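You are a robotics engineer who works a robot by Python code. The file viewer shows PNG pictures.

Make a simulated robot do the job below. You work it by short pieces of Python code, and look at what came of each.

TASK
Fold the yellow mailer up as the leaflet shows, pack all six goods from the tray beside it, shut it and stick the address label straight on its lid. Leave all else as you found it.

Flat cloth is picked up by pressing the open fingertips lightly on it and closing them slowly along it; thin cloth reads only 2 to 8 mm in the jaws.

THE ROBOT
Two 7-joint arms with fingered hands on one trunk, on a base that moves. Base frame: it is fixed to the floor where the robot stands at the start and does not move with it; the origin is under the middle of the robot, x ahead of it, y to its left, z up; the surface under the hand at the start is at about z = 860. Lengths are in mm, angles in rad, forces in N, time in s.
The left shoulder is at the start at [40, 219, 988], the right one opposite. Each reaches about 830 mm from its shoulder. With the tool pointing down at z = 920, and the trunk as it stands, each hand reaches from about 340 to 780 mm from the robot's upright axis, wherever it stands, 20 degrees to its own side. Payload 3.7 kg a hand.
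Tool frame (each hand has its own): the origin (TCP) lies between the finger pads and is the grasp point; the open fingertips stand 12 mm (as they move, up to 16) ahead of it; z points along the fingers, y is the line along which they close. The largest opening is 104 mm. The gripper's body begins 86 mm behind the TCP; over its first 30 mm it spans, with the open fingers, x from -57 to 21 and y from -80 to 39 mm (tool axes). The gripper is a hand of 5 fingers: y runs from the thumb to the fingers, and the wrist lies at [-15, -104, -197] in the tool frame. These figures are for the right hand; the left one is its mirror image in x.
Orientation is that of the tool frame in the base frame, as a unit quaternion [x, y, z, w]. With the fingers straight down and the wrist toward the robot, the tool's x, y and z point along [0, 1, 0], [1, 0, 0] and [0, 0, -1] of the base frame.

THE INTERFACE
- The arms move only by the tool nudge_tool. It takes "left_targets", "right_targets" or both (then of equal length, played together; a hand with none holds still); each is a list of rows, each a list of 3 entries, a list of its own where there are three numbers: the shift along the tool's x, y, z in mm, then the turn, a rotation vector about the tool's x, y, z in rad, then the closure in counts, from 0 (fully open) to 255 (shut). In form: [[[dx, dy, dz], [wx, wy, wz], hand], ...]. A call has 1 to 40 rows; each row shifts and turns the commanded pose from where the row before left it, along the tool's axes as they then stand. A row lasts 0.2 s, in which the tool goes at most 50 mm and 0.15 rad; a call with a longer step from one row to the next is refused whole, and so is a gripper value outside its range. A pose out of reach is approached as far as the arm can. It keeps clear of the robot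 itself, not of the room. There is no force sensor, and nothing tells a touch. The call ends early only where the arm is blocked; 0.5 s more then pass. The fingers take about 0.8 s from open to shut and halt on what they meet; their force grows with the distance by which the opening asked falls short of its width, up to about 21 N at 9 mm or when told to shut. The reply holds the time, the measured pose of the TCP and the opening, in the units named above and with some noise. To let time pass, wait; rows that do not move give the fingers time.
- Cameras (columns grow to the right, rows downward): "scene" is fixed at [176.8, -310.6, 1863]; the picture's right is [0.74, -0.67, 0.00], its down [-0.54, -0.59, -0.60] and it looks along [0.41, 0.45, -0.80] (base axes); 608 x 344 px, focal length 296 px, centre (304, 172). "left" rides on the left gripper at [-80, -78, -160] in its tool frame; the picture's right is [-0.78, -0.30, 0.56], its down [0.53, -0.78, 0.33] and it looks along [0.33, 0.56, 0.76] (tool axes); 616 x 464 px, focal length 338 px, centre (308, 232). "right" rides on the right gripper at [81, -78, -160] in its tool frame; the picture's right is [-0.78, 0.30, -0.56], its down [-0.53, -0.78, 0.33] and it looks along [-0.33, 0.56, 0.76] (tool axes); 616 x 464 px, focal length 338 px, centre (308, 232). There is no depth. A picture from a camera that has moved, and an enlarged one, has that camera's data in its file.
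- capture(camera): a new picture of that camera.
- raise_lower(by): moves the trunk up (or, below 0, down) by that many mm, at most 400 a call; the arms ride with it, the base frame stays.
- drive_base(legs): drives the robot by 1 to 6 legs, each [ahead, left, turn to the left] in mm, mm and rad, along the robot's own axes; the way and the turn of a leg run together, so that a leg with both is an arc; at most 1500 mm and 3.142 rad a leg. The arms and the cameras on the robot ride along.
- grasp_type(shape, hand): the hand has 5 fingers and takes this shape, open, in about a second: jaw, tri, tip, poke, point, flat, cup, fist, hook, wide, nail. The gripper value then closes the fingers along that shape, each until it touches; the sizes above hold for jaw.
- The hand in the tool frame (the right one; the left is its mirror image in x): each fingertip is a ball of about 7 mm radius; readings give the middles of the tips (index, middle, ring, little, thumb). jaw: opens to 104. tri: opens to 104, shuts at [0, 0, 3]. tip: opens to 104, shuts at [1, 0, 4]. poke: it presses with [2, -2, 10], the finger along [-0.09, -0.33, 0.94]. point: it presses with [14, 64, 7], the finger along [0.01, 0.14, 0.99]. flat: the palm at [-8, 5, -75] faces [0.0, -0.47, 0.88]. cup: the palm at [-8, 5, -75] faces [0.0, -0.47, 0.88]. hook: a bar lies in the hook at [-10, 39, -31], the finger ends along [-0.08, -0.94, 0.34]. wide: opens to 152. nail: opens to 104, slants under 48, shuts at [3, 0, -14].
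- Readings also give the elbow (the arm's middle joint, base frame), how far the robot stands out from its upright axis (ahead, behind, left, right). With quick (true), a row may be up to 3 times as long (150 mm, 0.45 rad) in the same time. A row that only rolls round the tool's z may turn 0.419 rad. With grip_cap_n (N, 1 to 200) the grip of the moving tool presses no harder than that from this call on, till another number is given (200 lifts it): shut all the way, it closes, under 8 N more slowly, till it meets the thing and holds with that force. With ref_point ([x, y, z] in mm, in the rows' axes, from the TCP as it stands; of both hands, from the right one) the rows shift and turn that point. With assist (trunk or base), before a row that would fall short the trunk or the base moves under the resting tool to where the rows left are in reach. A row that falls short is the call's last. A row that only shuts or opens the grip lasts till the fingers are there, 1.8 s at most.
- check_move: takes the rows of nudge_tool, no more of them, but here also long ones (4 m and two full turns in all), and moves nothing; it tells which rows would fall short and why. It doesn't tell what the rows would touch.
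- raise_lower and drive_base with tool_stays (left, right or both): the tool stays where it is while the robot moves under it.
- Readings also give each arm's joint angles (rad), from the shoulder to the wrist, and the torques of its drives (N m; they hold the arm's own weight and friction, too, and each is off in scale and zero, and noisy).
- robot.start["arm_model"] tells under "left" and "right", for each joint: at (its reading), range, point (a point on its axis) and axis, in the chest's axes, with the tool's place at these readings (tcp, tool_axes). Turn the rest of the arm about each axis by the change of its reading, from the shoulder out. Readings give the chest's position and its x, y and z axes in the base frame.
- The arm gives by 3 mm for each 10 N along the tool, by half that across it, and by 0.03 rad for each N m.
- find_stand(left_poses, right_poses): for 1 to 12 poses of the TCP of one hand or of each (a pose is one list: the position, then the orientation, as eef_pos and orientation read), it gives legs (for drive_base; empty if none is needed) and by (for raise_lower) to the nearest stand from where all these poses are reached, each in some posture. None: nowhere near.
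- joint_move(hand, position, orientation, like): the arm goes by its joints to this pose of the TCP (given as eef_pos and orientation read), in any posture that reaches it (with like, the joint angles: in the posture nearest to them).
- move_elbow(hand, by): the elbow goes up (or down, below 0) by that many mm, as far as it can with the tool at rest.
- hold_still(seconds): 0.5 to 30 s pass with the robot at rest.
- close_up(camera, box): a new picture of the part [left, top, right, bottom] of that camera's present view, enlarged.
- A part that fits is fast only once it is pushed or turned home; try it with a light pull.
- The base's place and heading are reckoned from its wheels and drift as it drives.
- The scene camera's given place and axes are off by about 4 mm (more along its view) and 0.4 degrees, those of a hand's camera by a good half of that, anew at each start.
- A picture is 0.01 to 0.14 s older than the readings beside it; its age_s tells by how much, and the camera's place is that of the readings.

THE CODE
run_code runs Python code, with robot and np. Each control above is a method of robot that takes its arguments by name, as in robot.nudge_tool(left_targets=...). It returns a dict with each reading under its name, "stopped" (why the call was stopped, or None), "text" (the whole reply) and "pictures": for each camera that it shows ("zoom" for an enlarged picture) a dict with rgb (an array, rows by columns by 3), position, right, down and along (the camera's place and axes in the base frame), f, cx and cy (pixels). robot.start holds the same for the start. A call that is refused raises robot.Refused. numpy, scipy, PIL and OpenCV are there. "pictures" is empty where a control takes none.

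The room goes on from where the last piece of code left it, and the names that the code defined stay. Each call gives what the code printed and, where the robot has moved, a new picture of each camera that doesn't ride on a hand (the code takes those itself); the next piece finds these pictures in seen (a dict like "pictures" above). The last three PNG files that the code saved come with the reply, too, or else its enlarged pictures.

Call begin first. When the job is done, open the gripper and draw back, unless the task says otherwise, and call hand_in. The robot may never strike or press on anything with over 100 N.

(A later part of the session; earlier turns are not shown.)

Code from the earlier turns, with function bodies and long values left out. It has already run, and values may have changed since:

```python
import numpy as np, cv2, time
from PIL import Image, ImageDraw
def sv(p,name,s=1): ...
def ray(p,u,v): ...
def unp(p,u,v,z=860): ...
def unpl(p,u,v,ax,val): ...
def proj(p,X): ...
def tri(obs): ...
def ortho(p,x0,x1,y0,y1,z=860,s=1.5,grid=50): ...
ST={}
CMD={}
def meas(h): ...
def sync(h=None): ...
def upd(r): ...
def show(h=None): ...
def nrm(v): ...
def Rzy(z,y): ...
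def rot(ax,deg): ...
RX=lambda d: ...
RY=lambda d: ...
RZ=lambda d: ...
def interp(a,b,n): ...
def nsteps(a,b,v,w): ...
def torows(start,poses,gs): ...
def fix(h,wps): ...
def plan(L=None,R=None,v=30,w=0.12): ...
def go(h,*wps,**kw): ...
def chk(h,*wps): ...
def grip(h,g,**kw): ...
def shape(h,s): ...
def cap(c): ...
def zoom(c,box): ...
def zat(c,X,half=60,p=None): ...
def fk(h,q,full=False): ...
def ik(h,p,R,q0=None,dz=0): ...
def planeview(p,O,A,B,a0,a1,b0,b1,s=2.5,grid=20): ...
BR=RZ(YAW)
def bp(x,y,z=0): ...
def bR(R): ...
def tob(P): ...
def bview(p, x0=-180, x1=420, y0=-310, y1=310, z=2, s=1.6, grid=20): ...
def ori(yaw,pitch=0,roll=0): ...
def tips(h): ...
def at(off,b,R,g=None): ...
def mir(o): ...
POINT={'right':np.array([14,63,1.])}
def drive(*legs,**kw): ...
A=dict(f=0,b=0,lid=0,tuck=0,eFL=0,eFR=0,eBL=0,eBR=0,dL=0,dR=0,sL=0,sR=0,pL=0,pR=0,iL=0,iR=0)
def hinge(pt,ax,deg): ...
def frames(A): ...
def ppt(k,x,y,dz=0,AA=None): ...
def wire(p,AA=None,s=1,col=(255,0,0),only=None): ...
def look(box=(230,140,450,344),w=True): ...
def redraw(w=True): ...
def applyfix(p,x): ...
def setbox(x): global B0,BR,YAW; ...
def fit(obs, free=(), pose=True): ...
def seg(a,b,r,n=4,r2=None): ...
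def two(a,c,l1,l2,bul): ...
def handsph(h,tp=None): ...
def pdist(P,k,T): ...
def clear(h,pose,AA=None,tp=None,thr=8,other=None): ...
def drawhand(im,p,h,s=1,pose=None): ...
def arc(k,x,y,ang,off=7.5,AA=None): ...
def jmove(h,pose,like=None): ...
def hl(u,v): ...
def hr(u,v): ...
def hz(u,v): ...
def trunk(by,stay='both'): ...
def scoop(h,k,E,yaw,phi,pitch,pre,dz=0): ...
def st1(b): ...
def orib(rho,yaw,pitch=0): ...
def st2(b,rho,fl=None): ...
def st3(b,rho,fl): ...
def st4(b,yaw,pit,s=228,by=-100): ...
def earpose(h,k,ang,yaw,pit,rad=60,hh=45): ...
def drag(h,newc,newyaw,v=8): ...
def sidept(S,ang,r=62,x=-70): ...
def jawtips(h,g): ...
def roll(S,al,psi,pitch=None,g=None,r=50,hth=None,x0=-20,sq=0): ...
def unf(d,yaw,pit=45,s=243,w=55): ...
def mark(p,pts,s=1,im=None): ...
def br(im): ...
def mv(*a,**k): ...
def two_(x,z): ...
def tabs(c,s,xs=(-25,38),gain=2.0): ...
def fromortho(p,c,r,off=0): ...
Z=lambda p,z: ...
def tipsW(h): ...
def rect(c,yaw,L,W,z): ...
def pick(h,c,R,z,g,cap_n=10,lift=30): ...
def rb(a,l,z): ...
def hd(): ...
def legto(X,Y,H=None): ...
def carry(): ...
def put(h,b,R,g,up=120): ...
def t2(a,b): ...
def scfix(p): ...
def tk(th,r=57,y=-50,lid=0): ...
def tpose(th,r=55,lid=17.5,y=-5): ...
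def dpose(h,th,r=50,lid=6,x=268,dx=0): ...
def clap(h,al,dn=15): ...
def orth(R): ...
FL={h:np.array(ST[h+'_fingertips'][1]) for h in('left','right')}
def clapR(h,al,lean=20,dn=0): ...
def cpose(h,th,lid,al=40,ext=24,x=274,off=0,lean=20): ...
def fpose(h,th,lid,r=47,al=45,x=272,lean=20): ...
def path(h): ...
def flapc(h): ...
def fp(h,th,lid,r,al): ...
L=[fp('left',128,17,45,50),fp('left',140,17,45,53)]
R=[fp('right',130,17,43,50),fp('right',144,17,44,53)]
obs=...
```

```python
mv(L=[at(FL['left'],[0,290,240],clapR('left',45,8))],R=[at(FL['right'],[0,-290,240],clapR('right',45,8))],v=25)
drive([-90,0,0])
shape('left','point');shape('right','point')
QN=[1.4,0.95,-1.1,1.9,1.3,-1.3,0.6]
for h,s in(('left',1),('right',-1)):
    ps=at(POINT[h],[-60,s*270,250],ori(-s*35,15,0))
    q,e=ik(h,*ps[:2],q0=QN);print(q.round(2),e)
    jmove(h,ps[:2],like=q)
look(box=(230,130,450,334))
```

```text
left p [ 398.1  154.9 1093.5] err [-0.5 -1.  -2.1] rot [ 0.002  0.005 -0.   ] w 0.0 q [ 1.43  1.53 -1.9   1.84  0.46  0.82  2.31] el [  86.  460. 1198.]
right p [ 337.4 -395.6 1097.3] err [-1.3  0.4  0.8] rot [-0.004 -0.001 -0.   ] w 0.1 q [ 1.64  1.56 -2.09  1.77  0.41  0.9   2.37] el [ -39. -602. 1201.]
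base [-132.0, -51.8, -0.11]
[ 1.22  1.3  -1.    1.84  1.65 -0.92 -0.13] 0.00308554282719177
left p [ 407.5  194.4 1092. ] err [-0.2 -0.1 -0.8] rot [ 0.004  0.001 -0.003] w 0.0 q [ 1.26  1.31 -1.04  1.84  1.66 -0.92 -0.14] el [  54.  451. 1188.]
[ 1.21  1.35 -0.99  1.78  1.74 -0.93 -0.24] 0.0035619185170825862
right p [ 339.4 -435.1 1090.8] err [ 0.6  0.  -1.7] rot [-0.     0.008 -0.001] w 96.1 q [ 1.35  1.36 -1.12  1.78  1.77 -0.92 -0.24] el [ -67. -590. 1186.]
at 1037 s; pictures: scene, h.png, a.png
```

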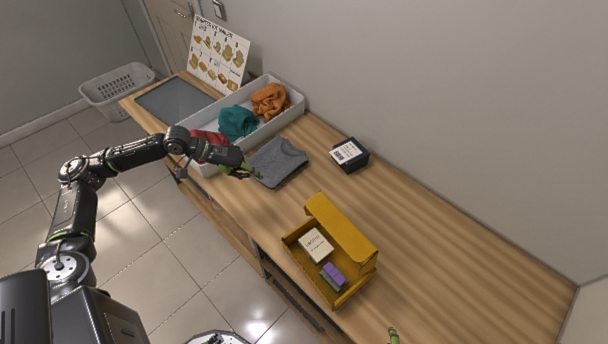

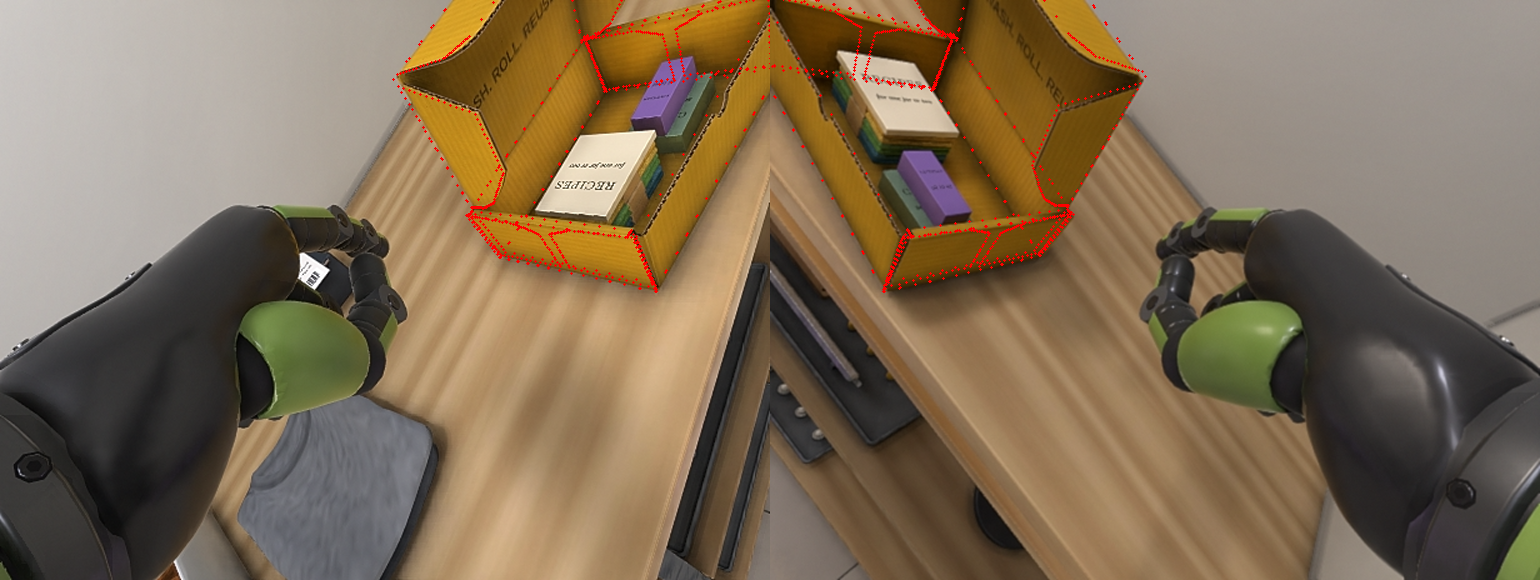

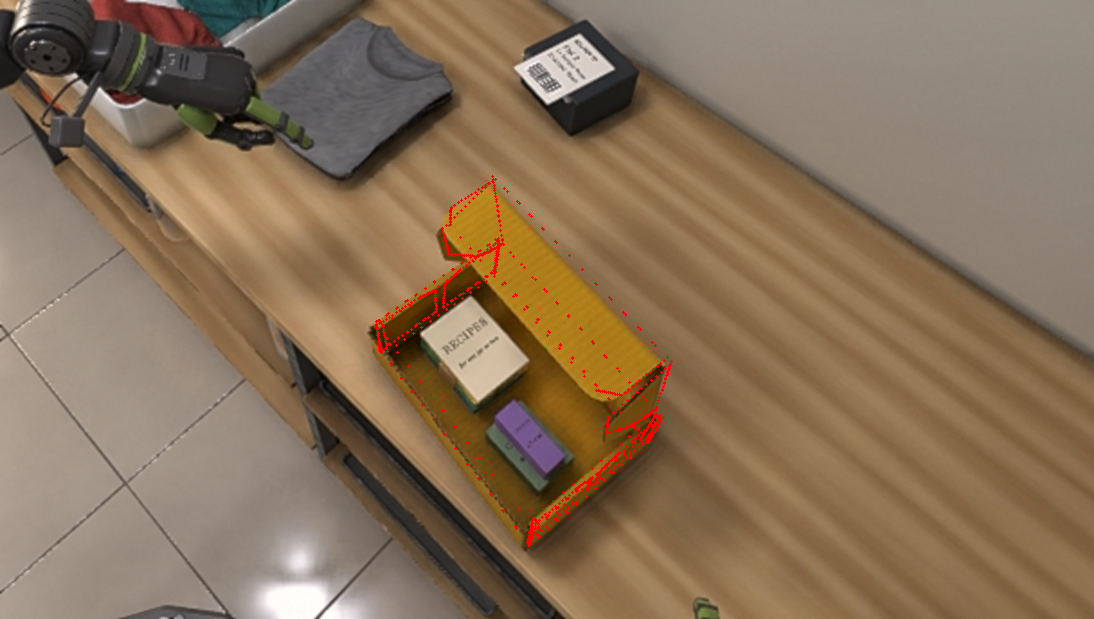

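```python
POINT={h:np.array(ST[h+'_fingertips'][0]) for h in('left','right')};print(POINT)
def lpose(ph,hh,y=0,off=0,yaw=45):
    AA=dict(A,lid=ph);P=ppt('lid',165.5+hh,y,-8.5-off,AA)
    return at(POINT['right'],P,ori(yaw,np.interp(ph,[9,45,90],[-5,0,10]),0)),AA,P
def gpose(ph,th,r=45,y=0,off=0,pit=35):
    AA=dict(A,lid=ph,tuck=th);P=ppt('tuck',335+r,y,-8.5-off,AA)
    return at(POINT['left'],P,ori(-45,pit,0)),AA,P
stop=at(POINT['left'],[-99,0,50],ori(-45,35,0))
print('stop',clear('left',stop,thr=12),ik('left',*stop[:2])[0].round(2))
for ph,hh in((9,150),(25,150),(45,145),(55,110),(66,110),(90,130)):
    ps,AA,P=lpose(ph,hh);q,e=ik('right',*ps[:2]);print(ph,P.round(),clear('right',ps,AA,thr=12,other=stop),q.round(2),round(e,1),'| L:',clear('left',stop,AA,thr=12,other=ps))
for ph,th in((58,79),(60,106),(68,106),(72,102)):
    ps,AA,P=gpose(ph,th);print(ph,th,P.round(),ppt('tuck',406,0,0,AA).round(),clear('left',ps,AA,thr=12,other=lpose(ph,110)[0]),ik('left',*ps[:2])[0].round(2))
```

```text
{'left': array([-13.8,  62.1,   0.4]), 'right': array([14. , 62.3,  0.4])}
stop f:f03 [ 0.34  0.59 -0.74  1.9   0.65 -0.47  0.02]
9 [ 71.   0. 230.] lid:f00 tuck:thumb4 [ 1.68  0.25 -1.37  0.83  1.6  -1.26 -0.21] 0.0 | L: f:f03
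25 [ 31.   0. 220.] lid:f01 tuck:thumb8 [ 1.63  0.43 -1.37  1.21  1.55 -1.21 -0.  ] 0.0 | L: f:f03
45 [-10.   0. 189.] lid:f00 tuck:thumb8 [ 1.54  0.57 -1.36  1.51  1.43 -1.13  0.17] 0.0 | L: f:f03
55 [  1.   0. 151.] lid:thumb-5 tuck:thumb-2 [ 1.45  0.57 -1.36  1.5   1.36 -1.02  0.14] 0.0 | L: f:f03
66 [-11.   0. 133.] lid:f00 tuck:thumb5 [ 1.37  0.62 -1.34  1.59  1.28 -0.97  0.19] 0.0 | L: f:f03 tuck:f3-8
90 [-44.   0.  89.] lid:f01 [ 1.15  0.71 -1.27  1.76  1.05 -0.85  0.29] 0.0 | L: f:f03 tuck:f02
58 79 [-94.   0. 143.] [-106.    0.  118.] tuck:f01 [ 0.59  0.69 -0.82  2.06  0.62 -0.65  0.32]
60 106 [-79.   0. 124.] [-77.   0.  96.] tuck:f01 [ 0.56  0.65 -0.8   1.98  0.66 -0.6   0.21]
68 106 [-84.   0. 100.] [-78.   0.  73.] tuck:f00 [ 0.49  0.63 -0.78  1.95  0.65 -0.56  0.16]
72 102 [-88.   0.  89.] [-82.   0.  62.] f:f02 tuck:f01 [ 0.45  0.62 -0.77  1.95  0.64 -0.55  0.13]
at 1037 s; pictures: none, as the robot has not moved
```

```python
def lpose(ph,hh,y=0,off=0):
    AA=dict(A,lid=ph);P=ppt('lid',165.5+hh,y,-8.5-off,AA)
    return at(POINT['right'],P,ori(np.interp(ph,[9,45],[45,62]),np.interp(ph,[9,55,90],[-8,-8,5]),0)),AA,P
for ph,hh in((9,150),(25,150),(45,145),(55,120),(66,120),(90,130)):
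    ps,AA,P=lpose(ph,hh);q,e=ik('right',*ps[:2]);print(ph,P.round(),clear('right',ps,AA,thr=10,other=stop),q.round(2),round(e,1))
RW=[at(POINT['right'],[20,-170,300],ori(45,-8,0)),at(POINT['right'],[80,0,285],ori(45,-8,0)),lpose(9,150,off=12)[0]]
LW=[at(POINT['left'],[-150,100,130],ori(-45,35,0)),at(POINT['left'],[-120,0,55],ori(-45,35,0)),stop]
RP=[lpose(p,150 if p<40 else 146)[0] for p in(9,18,27,36,45)]
print(chk('right',*RW,*RP).split('\n')[0],chk('left',*LW).split('\n')[0])
go('right',*RW[:2],v=28,quiet=True);go('right',RW[2],v=15,quiet=True)
go('left',*LW[:2],v=25,quiet=True);go('left',LW[2],v=8)
go('right',*RP,v=8)
A['lid']=45
look(box=(230,130,450,334))
```

```text
9 [ 71.   0. 230.] lid:f00 tuck:thumb5 [ 1.7   0.19 -1.37  0.73  1.61 -1.32 -0.25] 0.0
25 [ 31.   0. 220.] lid:f01 tuck:thumb10 [ 1.67  0.32 -1.37  0.98  1.64 -1.33 -0.25] 0.0
45 [-10.   0. 189.] lid:f00 [ 1.6   0.41 -1.36  1.16  1.67 -1.31 -0.34] 0.0
55 [ -7.   0. 156.] lid:f00 [ 1.54  0.41 -1.37  1.16  1.64 -1.25 -0.36] 0.0
66 [-20.   0. 137.] lid:f00 [ 1.47  0.5  -1.37  1.3   1.62 -1.15 -0.32] 0.0
90 [-44.   0.  89.] lid:f01 [ 1.29  0.64 -1.35  1.5   1.55 -0.9  -0.32] 0.0
every row is in reach every row is in reach
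left p [355.3 -71.1 873.6] err [-0.7  0.8 -1.1] rot [ 0.001 -0.     0.004] w 0.0 q [ 0.54  0.72 -1.03  1.9   0.32 -0.36  0.53] el [ 89. 341. 992.]
right p [ 442.7 -190.6 1059.3] err [ 0.6 -2.   0.5] rot [ 0.004 -0.005 -0.006] w 96.1 q [ 1.55  0.42 -1.27  1.19  1.6  -1.34 -0.32] el [ 168. -416. 1197.]
at 1051 s; pictures: scene, h.png, a.png
```

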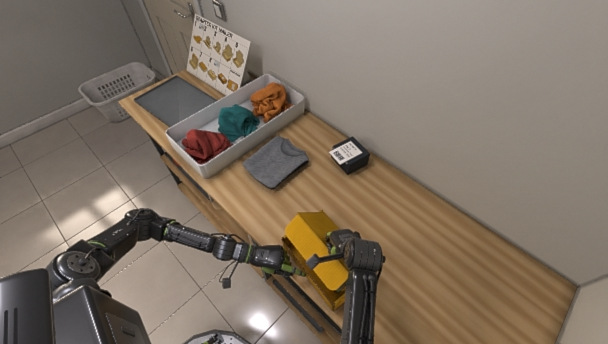

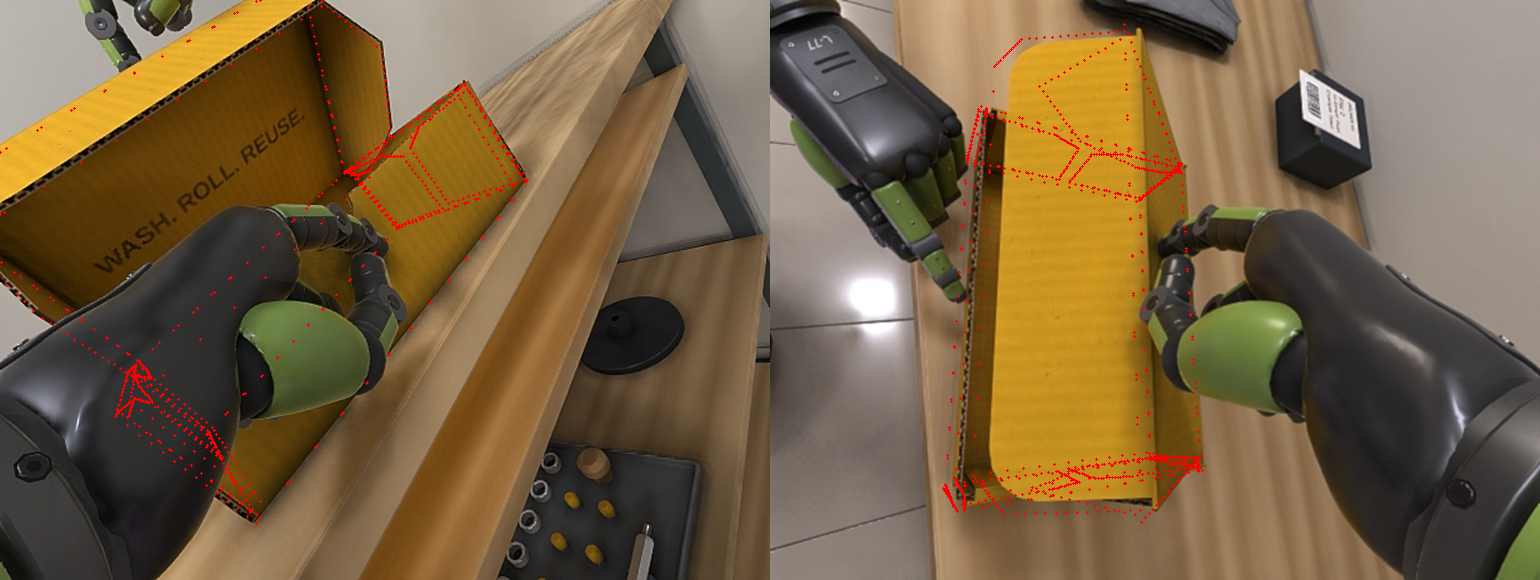

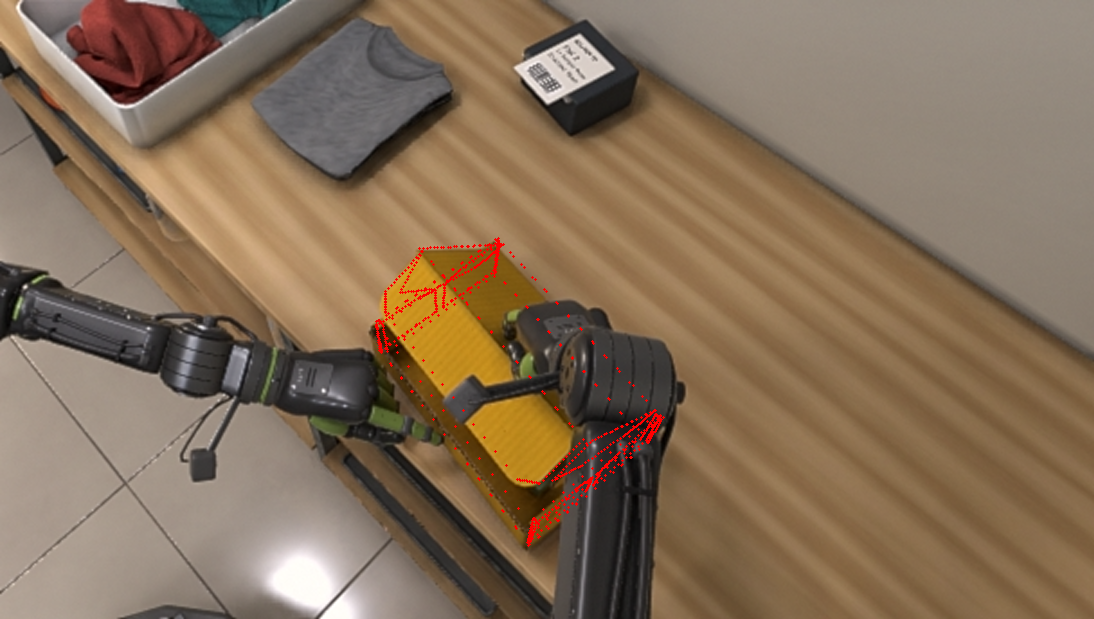

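```python
go('left',at(POINT['left'],[-150,60,110],ori(-45,35,0)),at(POINT['left'],[-50,210,150],ori(-40,25,0)),v=25,quiet=True)
z0=zat('left',bp(0,128,85),90)
go('right',lpose(49,135)[0],lpose(55,122)[0],v=5)
A['lid']=55
look(box=(230,130,450,334))
z1=zat('left',bp(0,128,85),90);z2=zat('right',bp(0,-128,85),90)
sv(np.hstack([z0['rgb'],z1['rgb'],z2['rgb']]),'b.png')
```

```text
right p [ 444.  -188.1 1027.2] err [-0.2  0.8  0.7] rot [ 0.006 -0.005 -0.002] w 0.0 q [ 1.52  0.43 -1.32  1.2   1.61 -1.28 -0.34] el [ 165. -422. 1183.]
at 1056 s; pictures: scene, h.png, a.png, b.png
```

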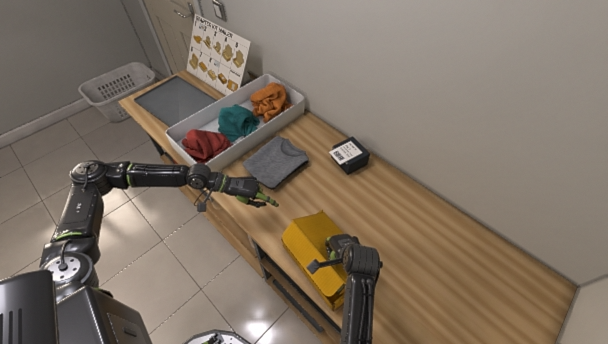

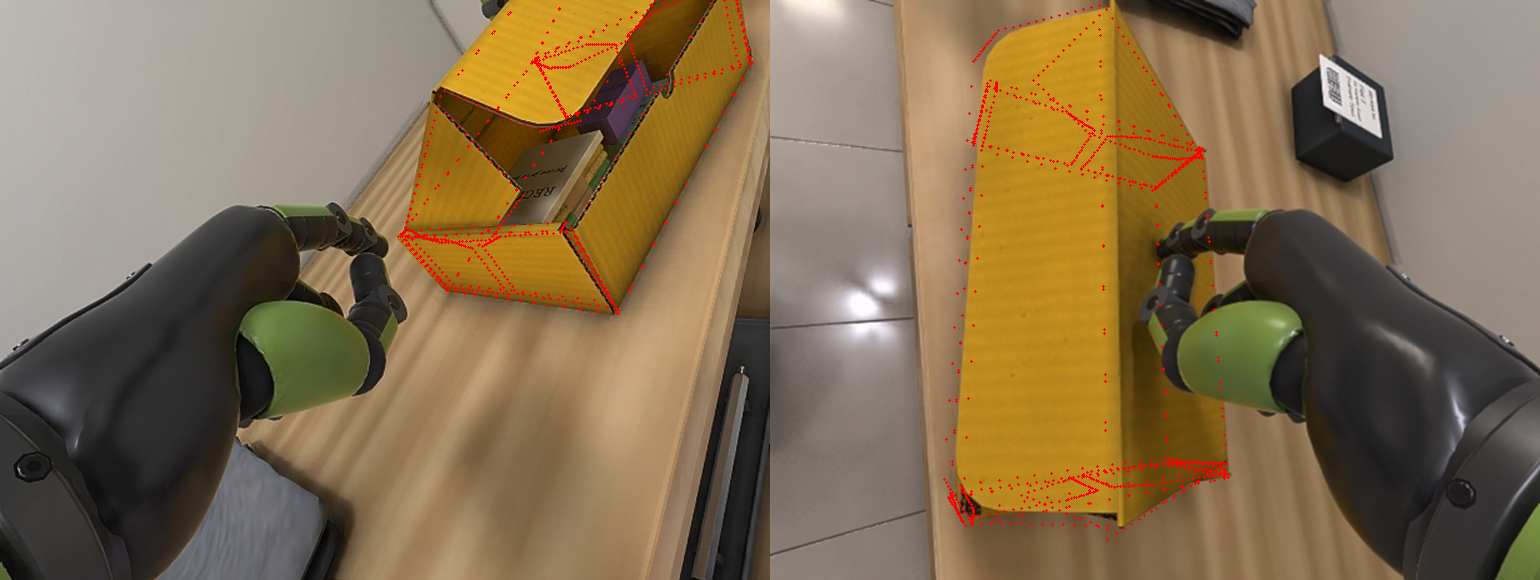

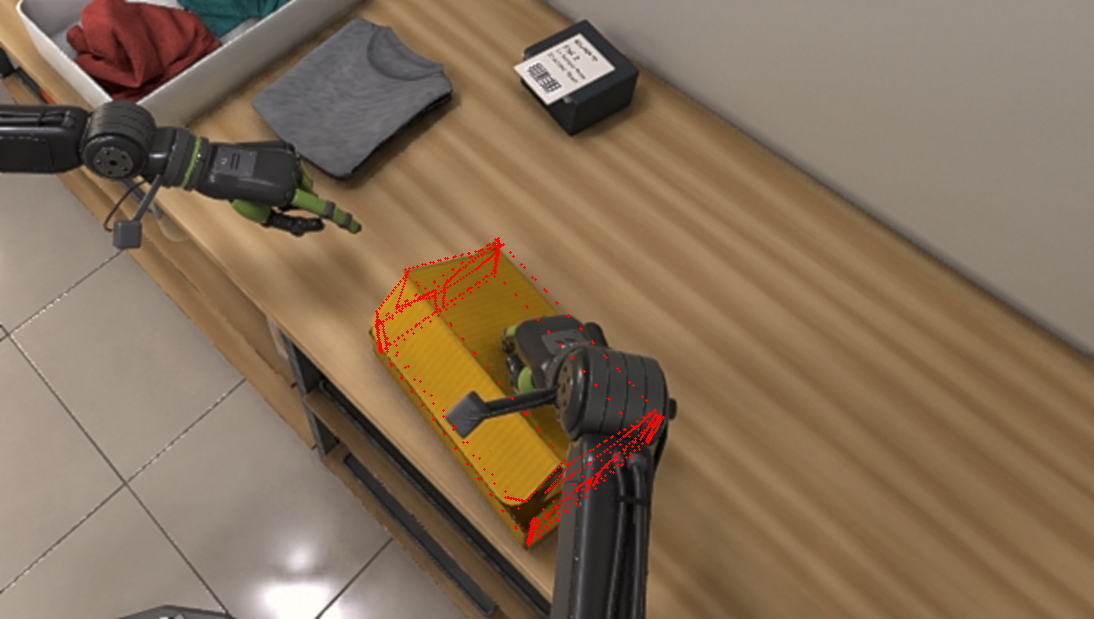

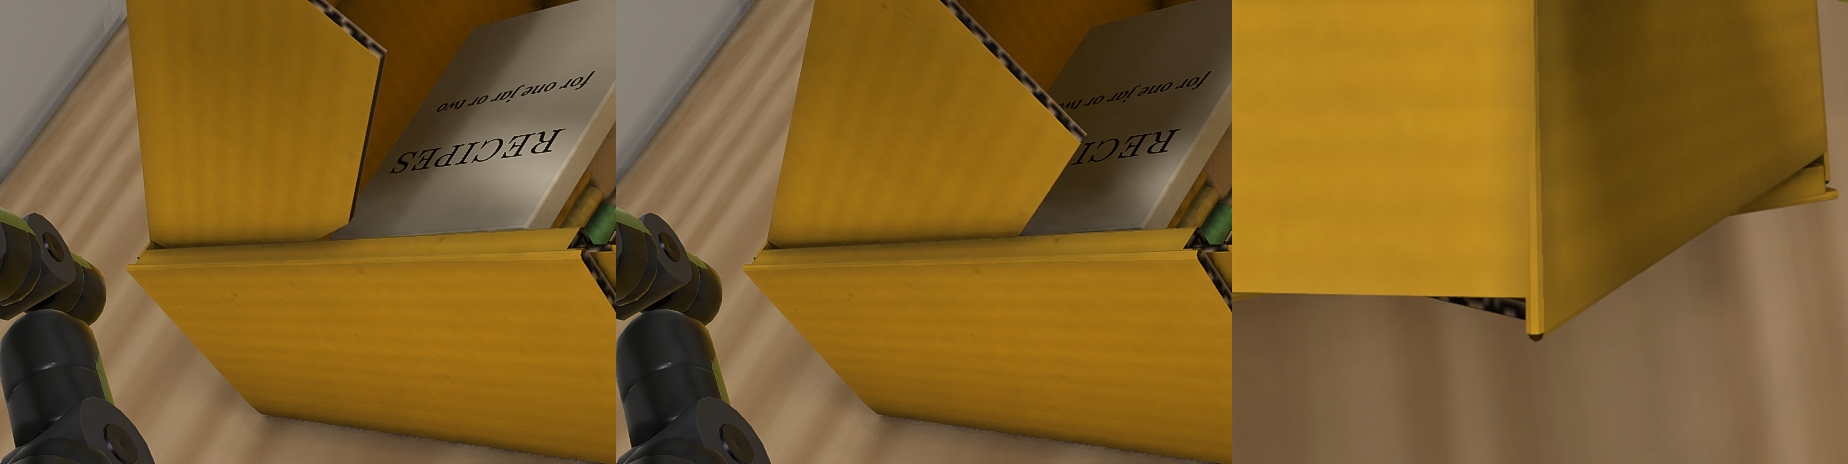

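```python
def gpose(ph,th,r=45,y=0,off=0,pit=30):
    AA=dict(A,lid=ph,tuck=th);P=ppt('tuck',335+r,y,-8.5-off,AA)
    return at(POINT['left'],P,ori(-45,pit,0)),AA,P
LW=[at(POINT['left'],[-140,130,170],ori(-45,30,0)),gpose(58,79,off=25)[0],gpose(58,79,off=4)[0]]
print(chk('left',*LW,gpose(60,110)[0],gpose(70,106)[0]).split('\n')[0])
go('left',*LW[:2],v=25,quiet=True)
mv(L=[LW[2]],R=[lpose(58,120)[0]],v=8,quiet=True)
mv(L=[gpose(59,95)[0],gpose(60,110)[0]],R=[lpose(59.5,120)[0],lpose(61,120)[0]],v=4)
A.update(lid=60,tuck=108)
look(box=(230,130,450,334))
```

```text
every row is in reach
left p [375.6 -71.7 952.2] err [-1.   0.3  0.5] rot [ 0.    -0.    -0.002] w 95.9 q [ 0.95  0.79 -1.25  1.98  0.52 -0.53  0.66] el [ 149.  350. 1071.]
right p [ 439.4 -189.3 1011.1] err [ 1.1 -0.8 -1.7] rot [-0.    -0.002 -0.006] w 0.1 q [ 1.46  0.47 -1.31  1.26  1.58 -1.22 -0.32] el [ 163. -428. 1175.]
at 1063 s; pictures: scene, h.png, a.png
```

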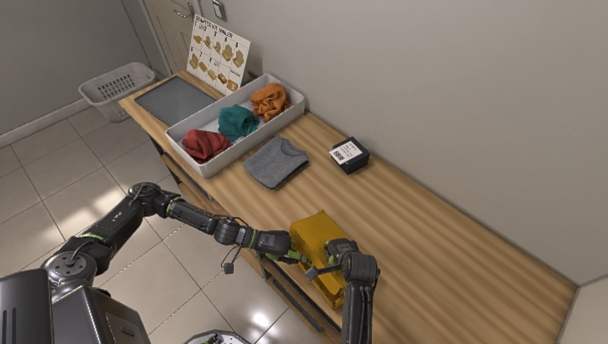

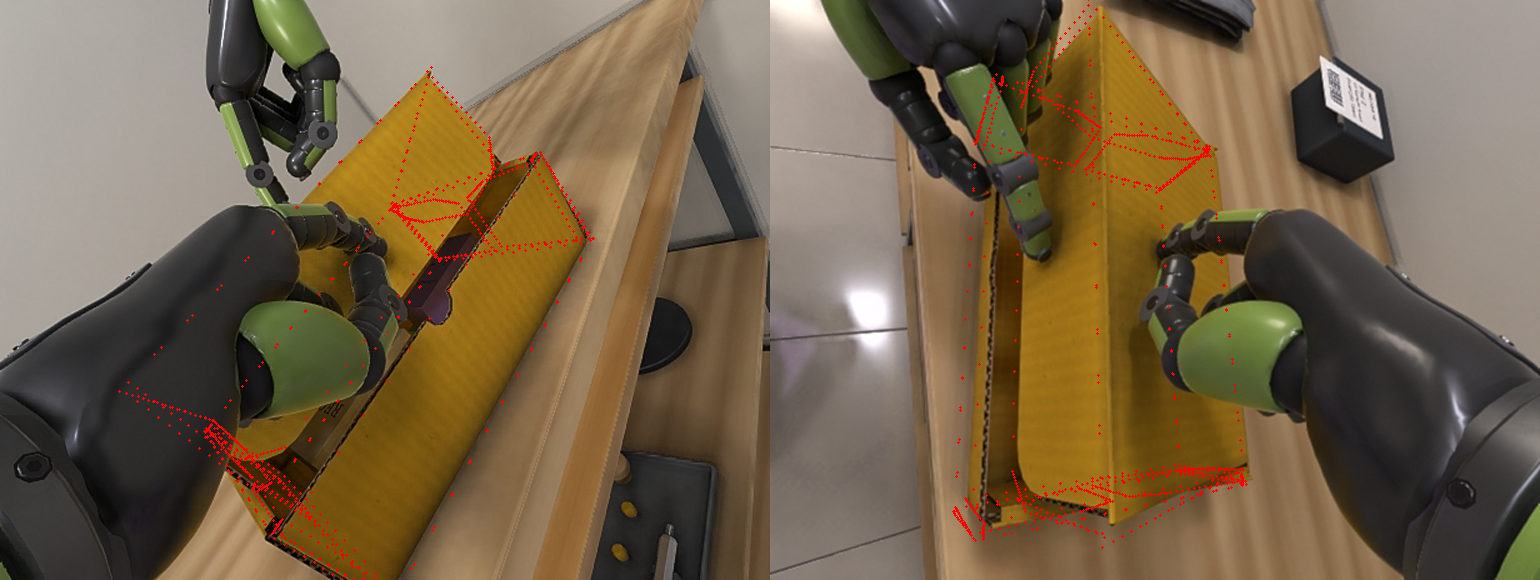

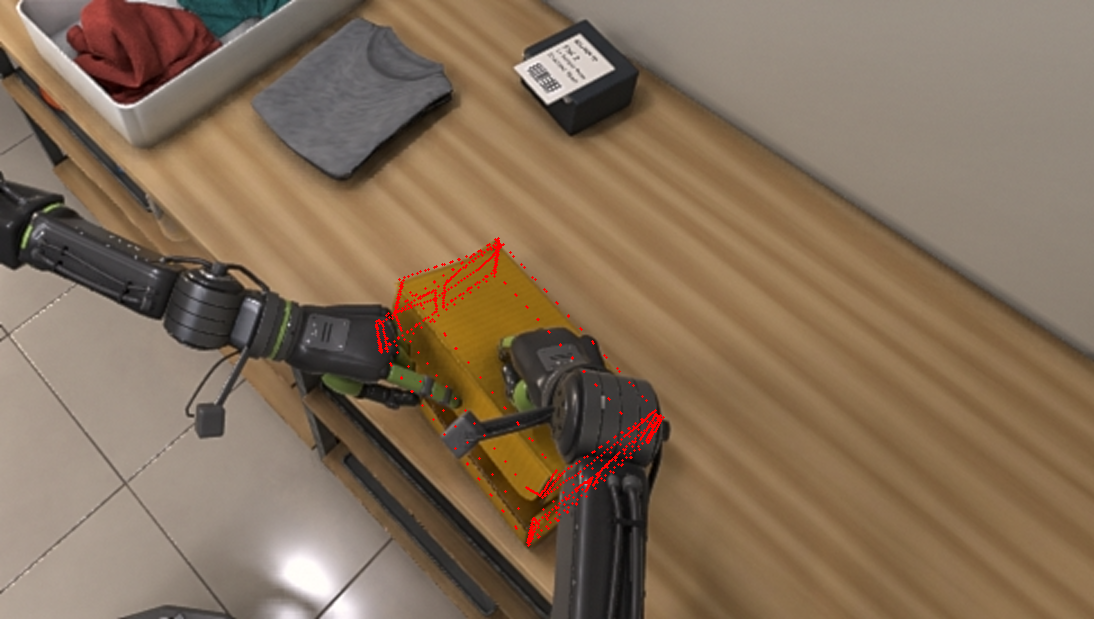

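```python
mv(L=[gpose(64,110)[0],gpose(67,110)[0],gpose(70,107)[0]],R=[lpose(65,120)[0],lpose(68,120)[0],lpose(71,120)[0]],v=4)
A.update(lid=70,tuck=105)
look(box=(230,130,450,334),w=False)
z1=zat('left',bp(-87,-110,80),70);z2=zat('right',bp(-80,-120,85),70)
sv(np.hstack([z1['rgb'],z2['rgb']]),'b.png')
```

```text
left p [368.9 -71.7 922.7] err [-0.6 -0.4 -0.6] rot [-0.001 -0.001 -0.003] w 0.0 q [ 0.86  0.78 -1.24  1.96  0.44 -0.5   0.67] el [ 136.  356. 1051.]
right p [ 428.  -188.5  991.8] err [-0.3 -0.8  1.6] rot [ 0.004 -0.002 -0.003] w 0.1 q [ 1.39  0.54 -1.3   1.37  1.56 -1.12 -0.31] el [ 146. -448. 1154.]
at 1066 s; pictures: scene, h.png, a.png, b.png
```

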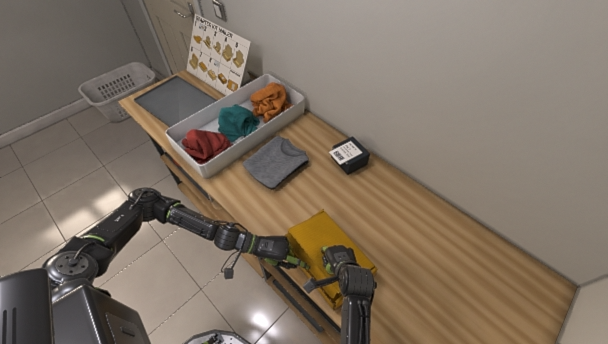

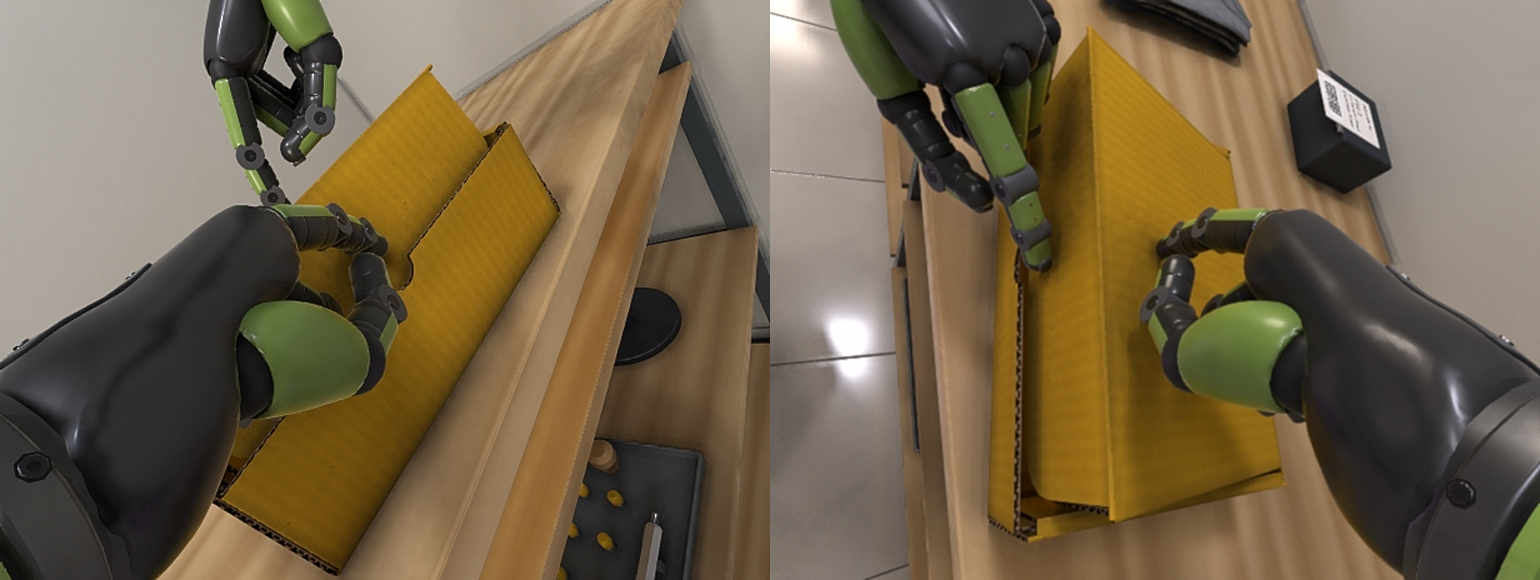

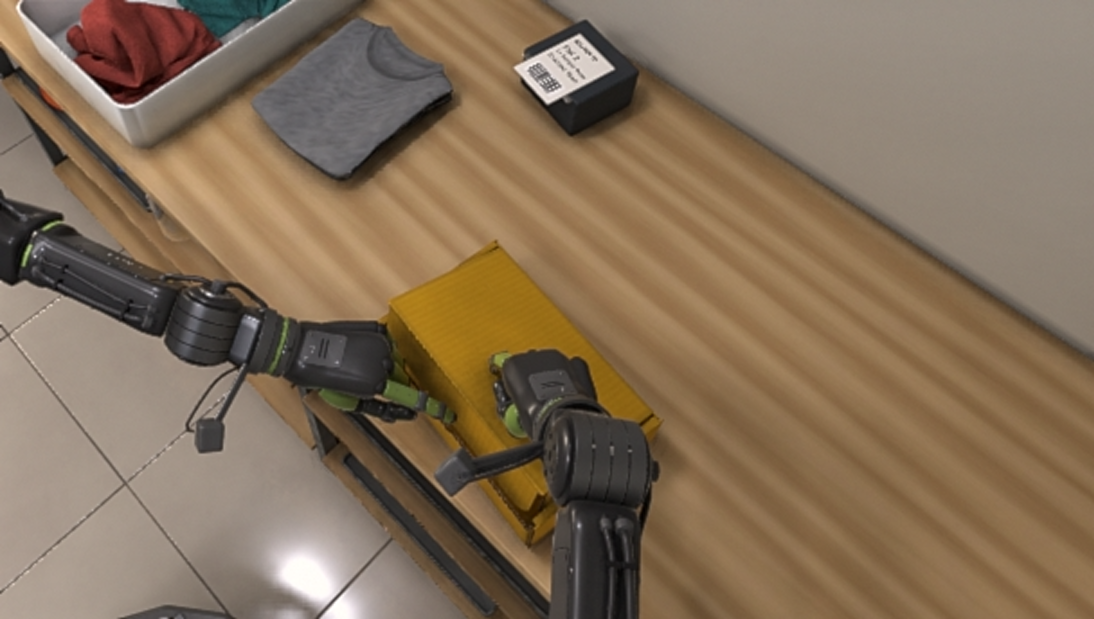

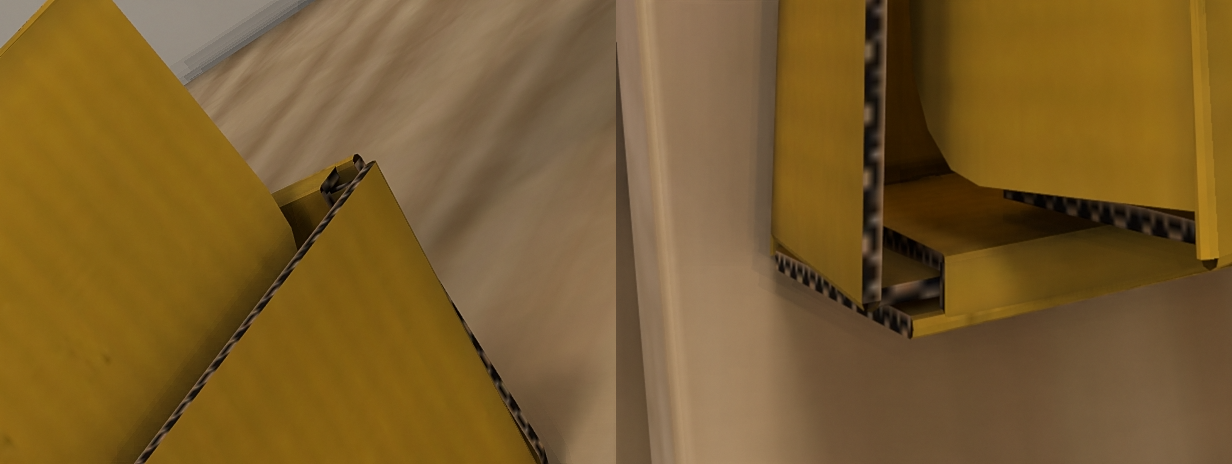

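```python
p,R=CMD['left']
go('left',(p+BR@[-20,0,5],R),v=6,quiet=True)
go('left',at(POINT['left'],[-130,120,130],ori(-40,30,0)),v=20,quiet=True)
go('right',lpose(75,123)[0],lpose(80,128)[0],lpose(85,134)[0],v=4)
A.update(lid=85,tuck=94)
look(box=(230,130,450,334),w=False);sv(np.array(Image.open('h.png')),'b.png')
go('right',lpose(88,138)[0],lpose(91,140)[0],v=3)
print(tips('right')[0])
A.update(lid=90,tuck=90)
look(box=(230,130,450,334),w=False)
```

```text
right p [ 406.2 -184.4  956.2] err [-0.2  0.9 -1.4] rot [ 0.    -0.004 -0.003] w 0.0 q [ 1.28  0.63 -1.31  1.52  1.51 -0.96 -0.28] el [ 122. -470. 1132.]
right p [ 399.7 -184.1  940.4] err [ 0.6  0.3 -1.1] rot [-0.001 -0.004  0.   ] w 95.8 q [ 1.23  0.66 -1.31  1.55  1.5  -0.9  -0.29] el [ 115. -476. 1120.]
[-52.778  -0.381  85.549]
at 1073 s; pictures: scene, b.png, h.png, a.png
```

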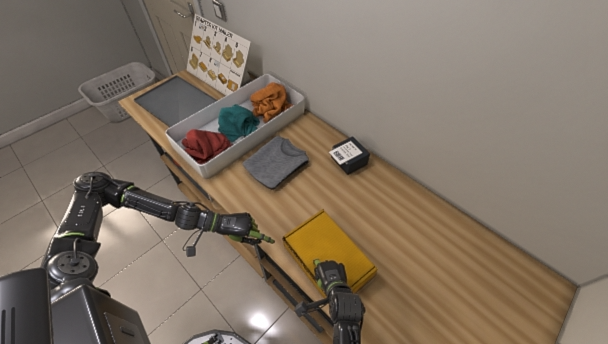

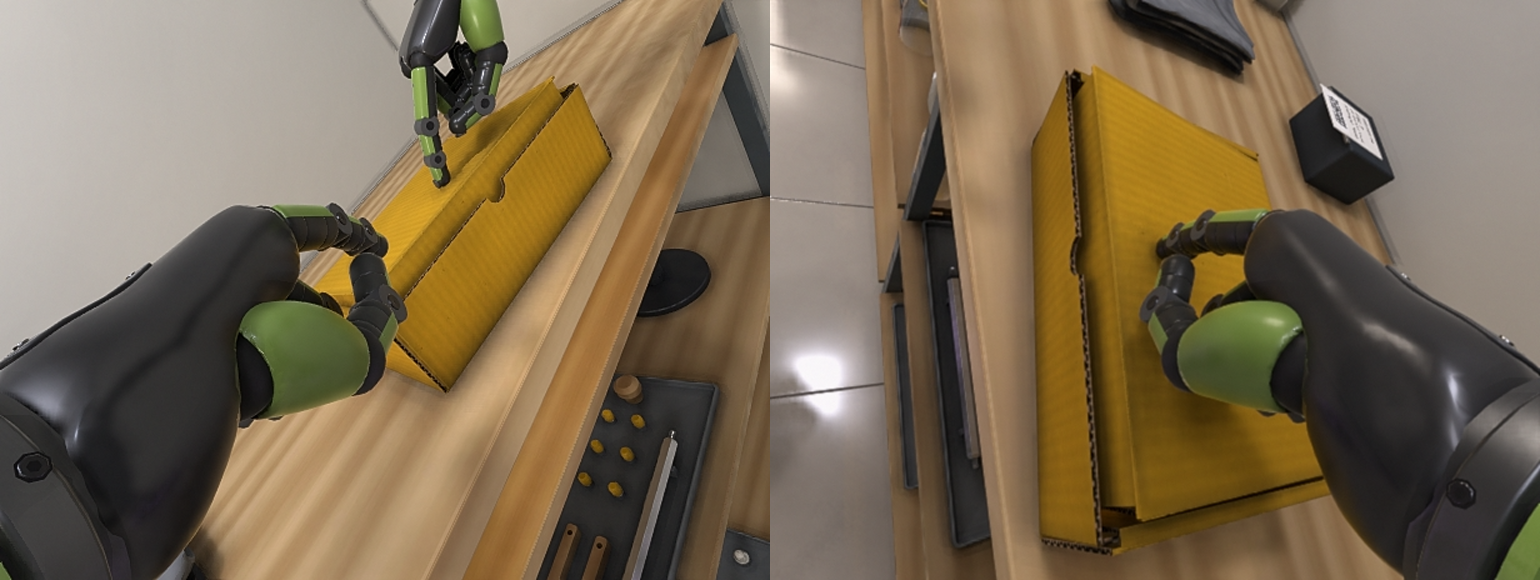

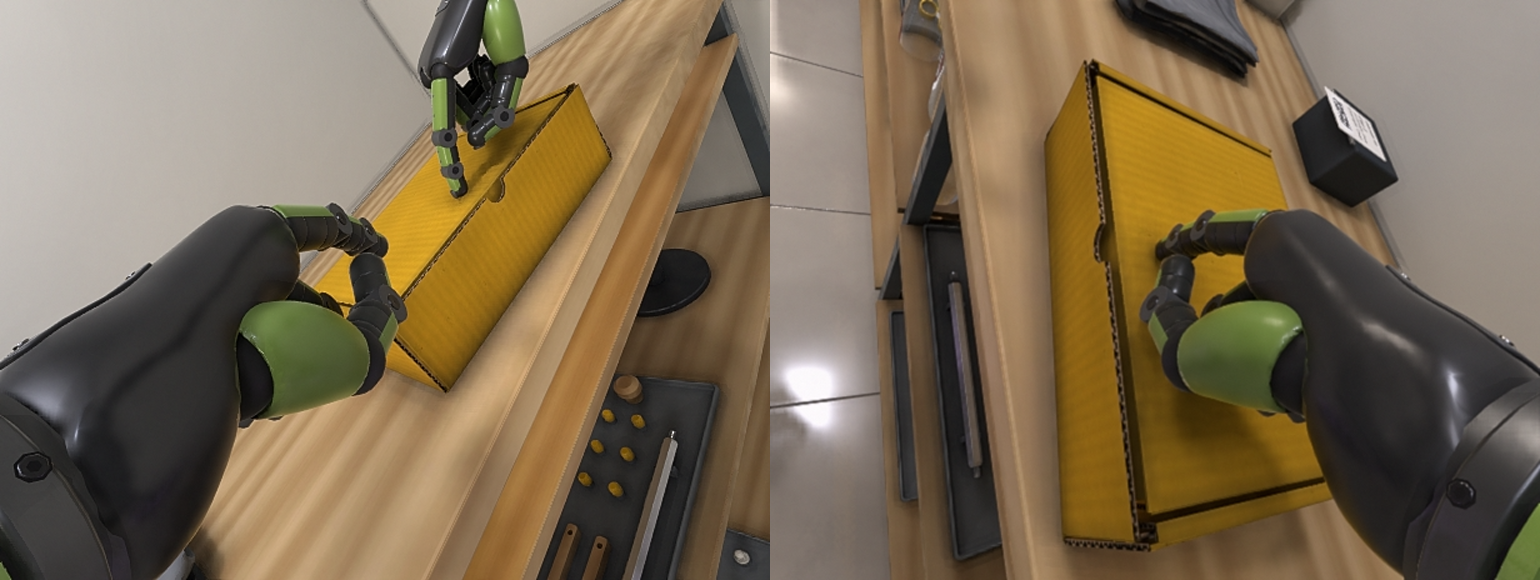

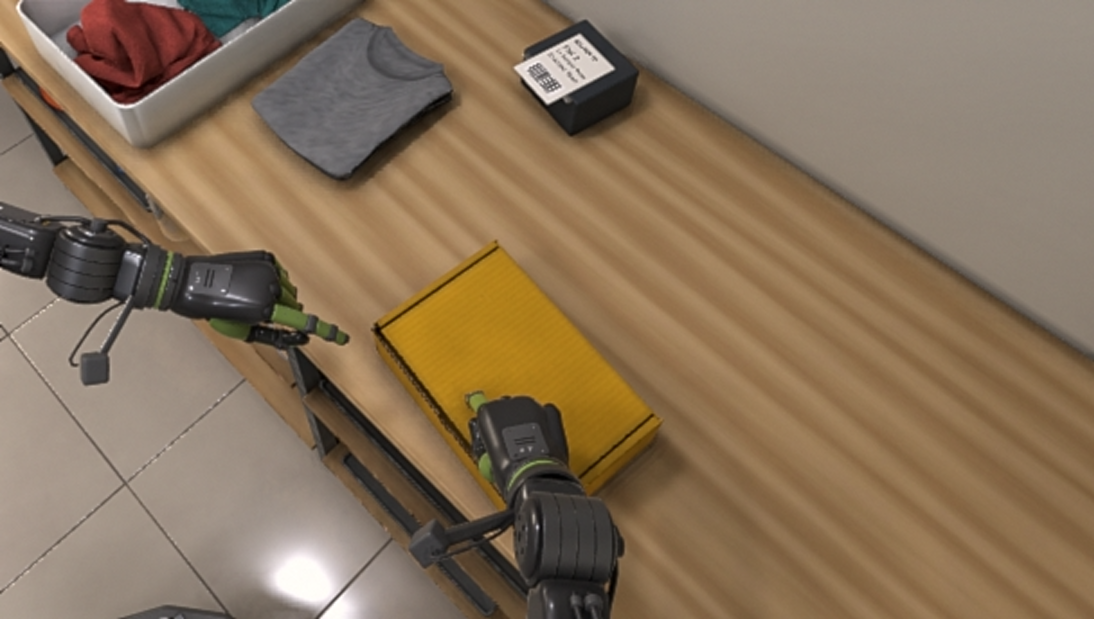

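```python
p,R=CMD['right']
for d in (3,6,9,12):
    go('right',(p-[0,0,d],R),v=3,quiet=True)
    e=meas('right')[0]-CMD['right'][0];print(d,e.round(1),tips('right')[0].round(1))
    if e[2]>4.5: break
z1=zat('left',bp(-87,-60,80),110)
upd(robot.hold_still(seconds=1.5))
go('right',(p+[0,0,15],R),v=4,quiet=True)
go('right',(p+[0,0,60],R),v=15,quiet=True)
upd(robot.hold_still(seconds=2))
look(box=(230,130,450,334),w=False)
z2=zat('left',bp(-87,-60,80),110)
sv(np.hstack([z1['rgb'],z2['rgb']]),'b.png',1.3)
```

```text
3 [ 0.8 -0.4 -1.9] [-53.1   0.3  82.2]
6 [ 1.6 -1.   0.5] [-52.4  -0.2  81.9]
9 [-0.5 -0.6  3.5] [-54.6  -0.1  82.3]
12 [ 1.  -0.5  5. ] [-52.3   1.   82.2]
at 1082 s; pictures: scene, h.png, a.png, b.png
```

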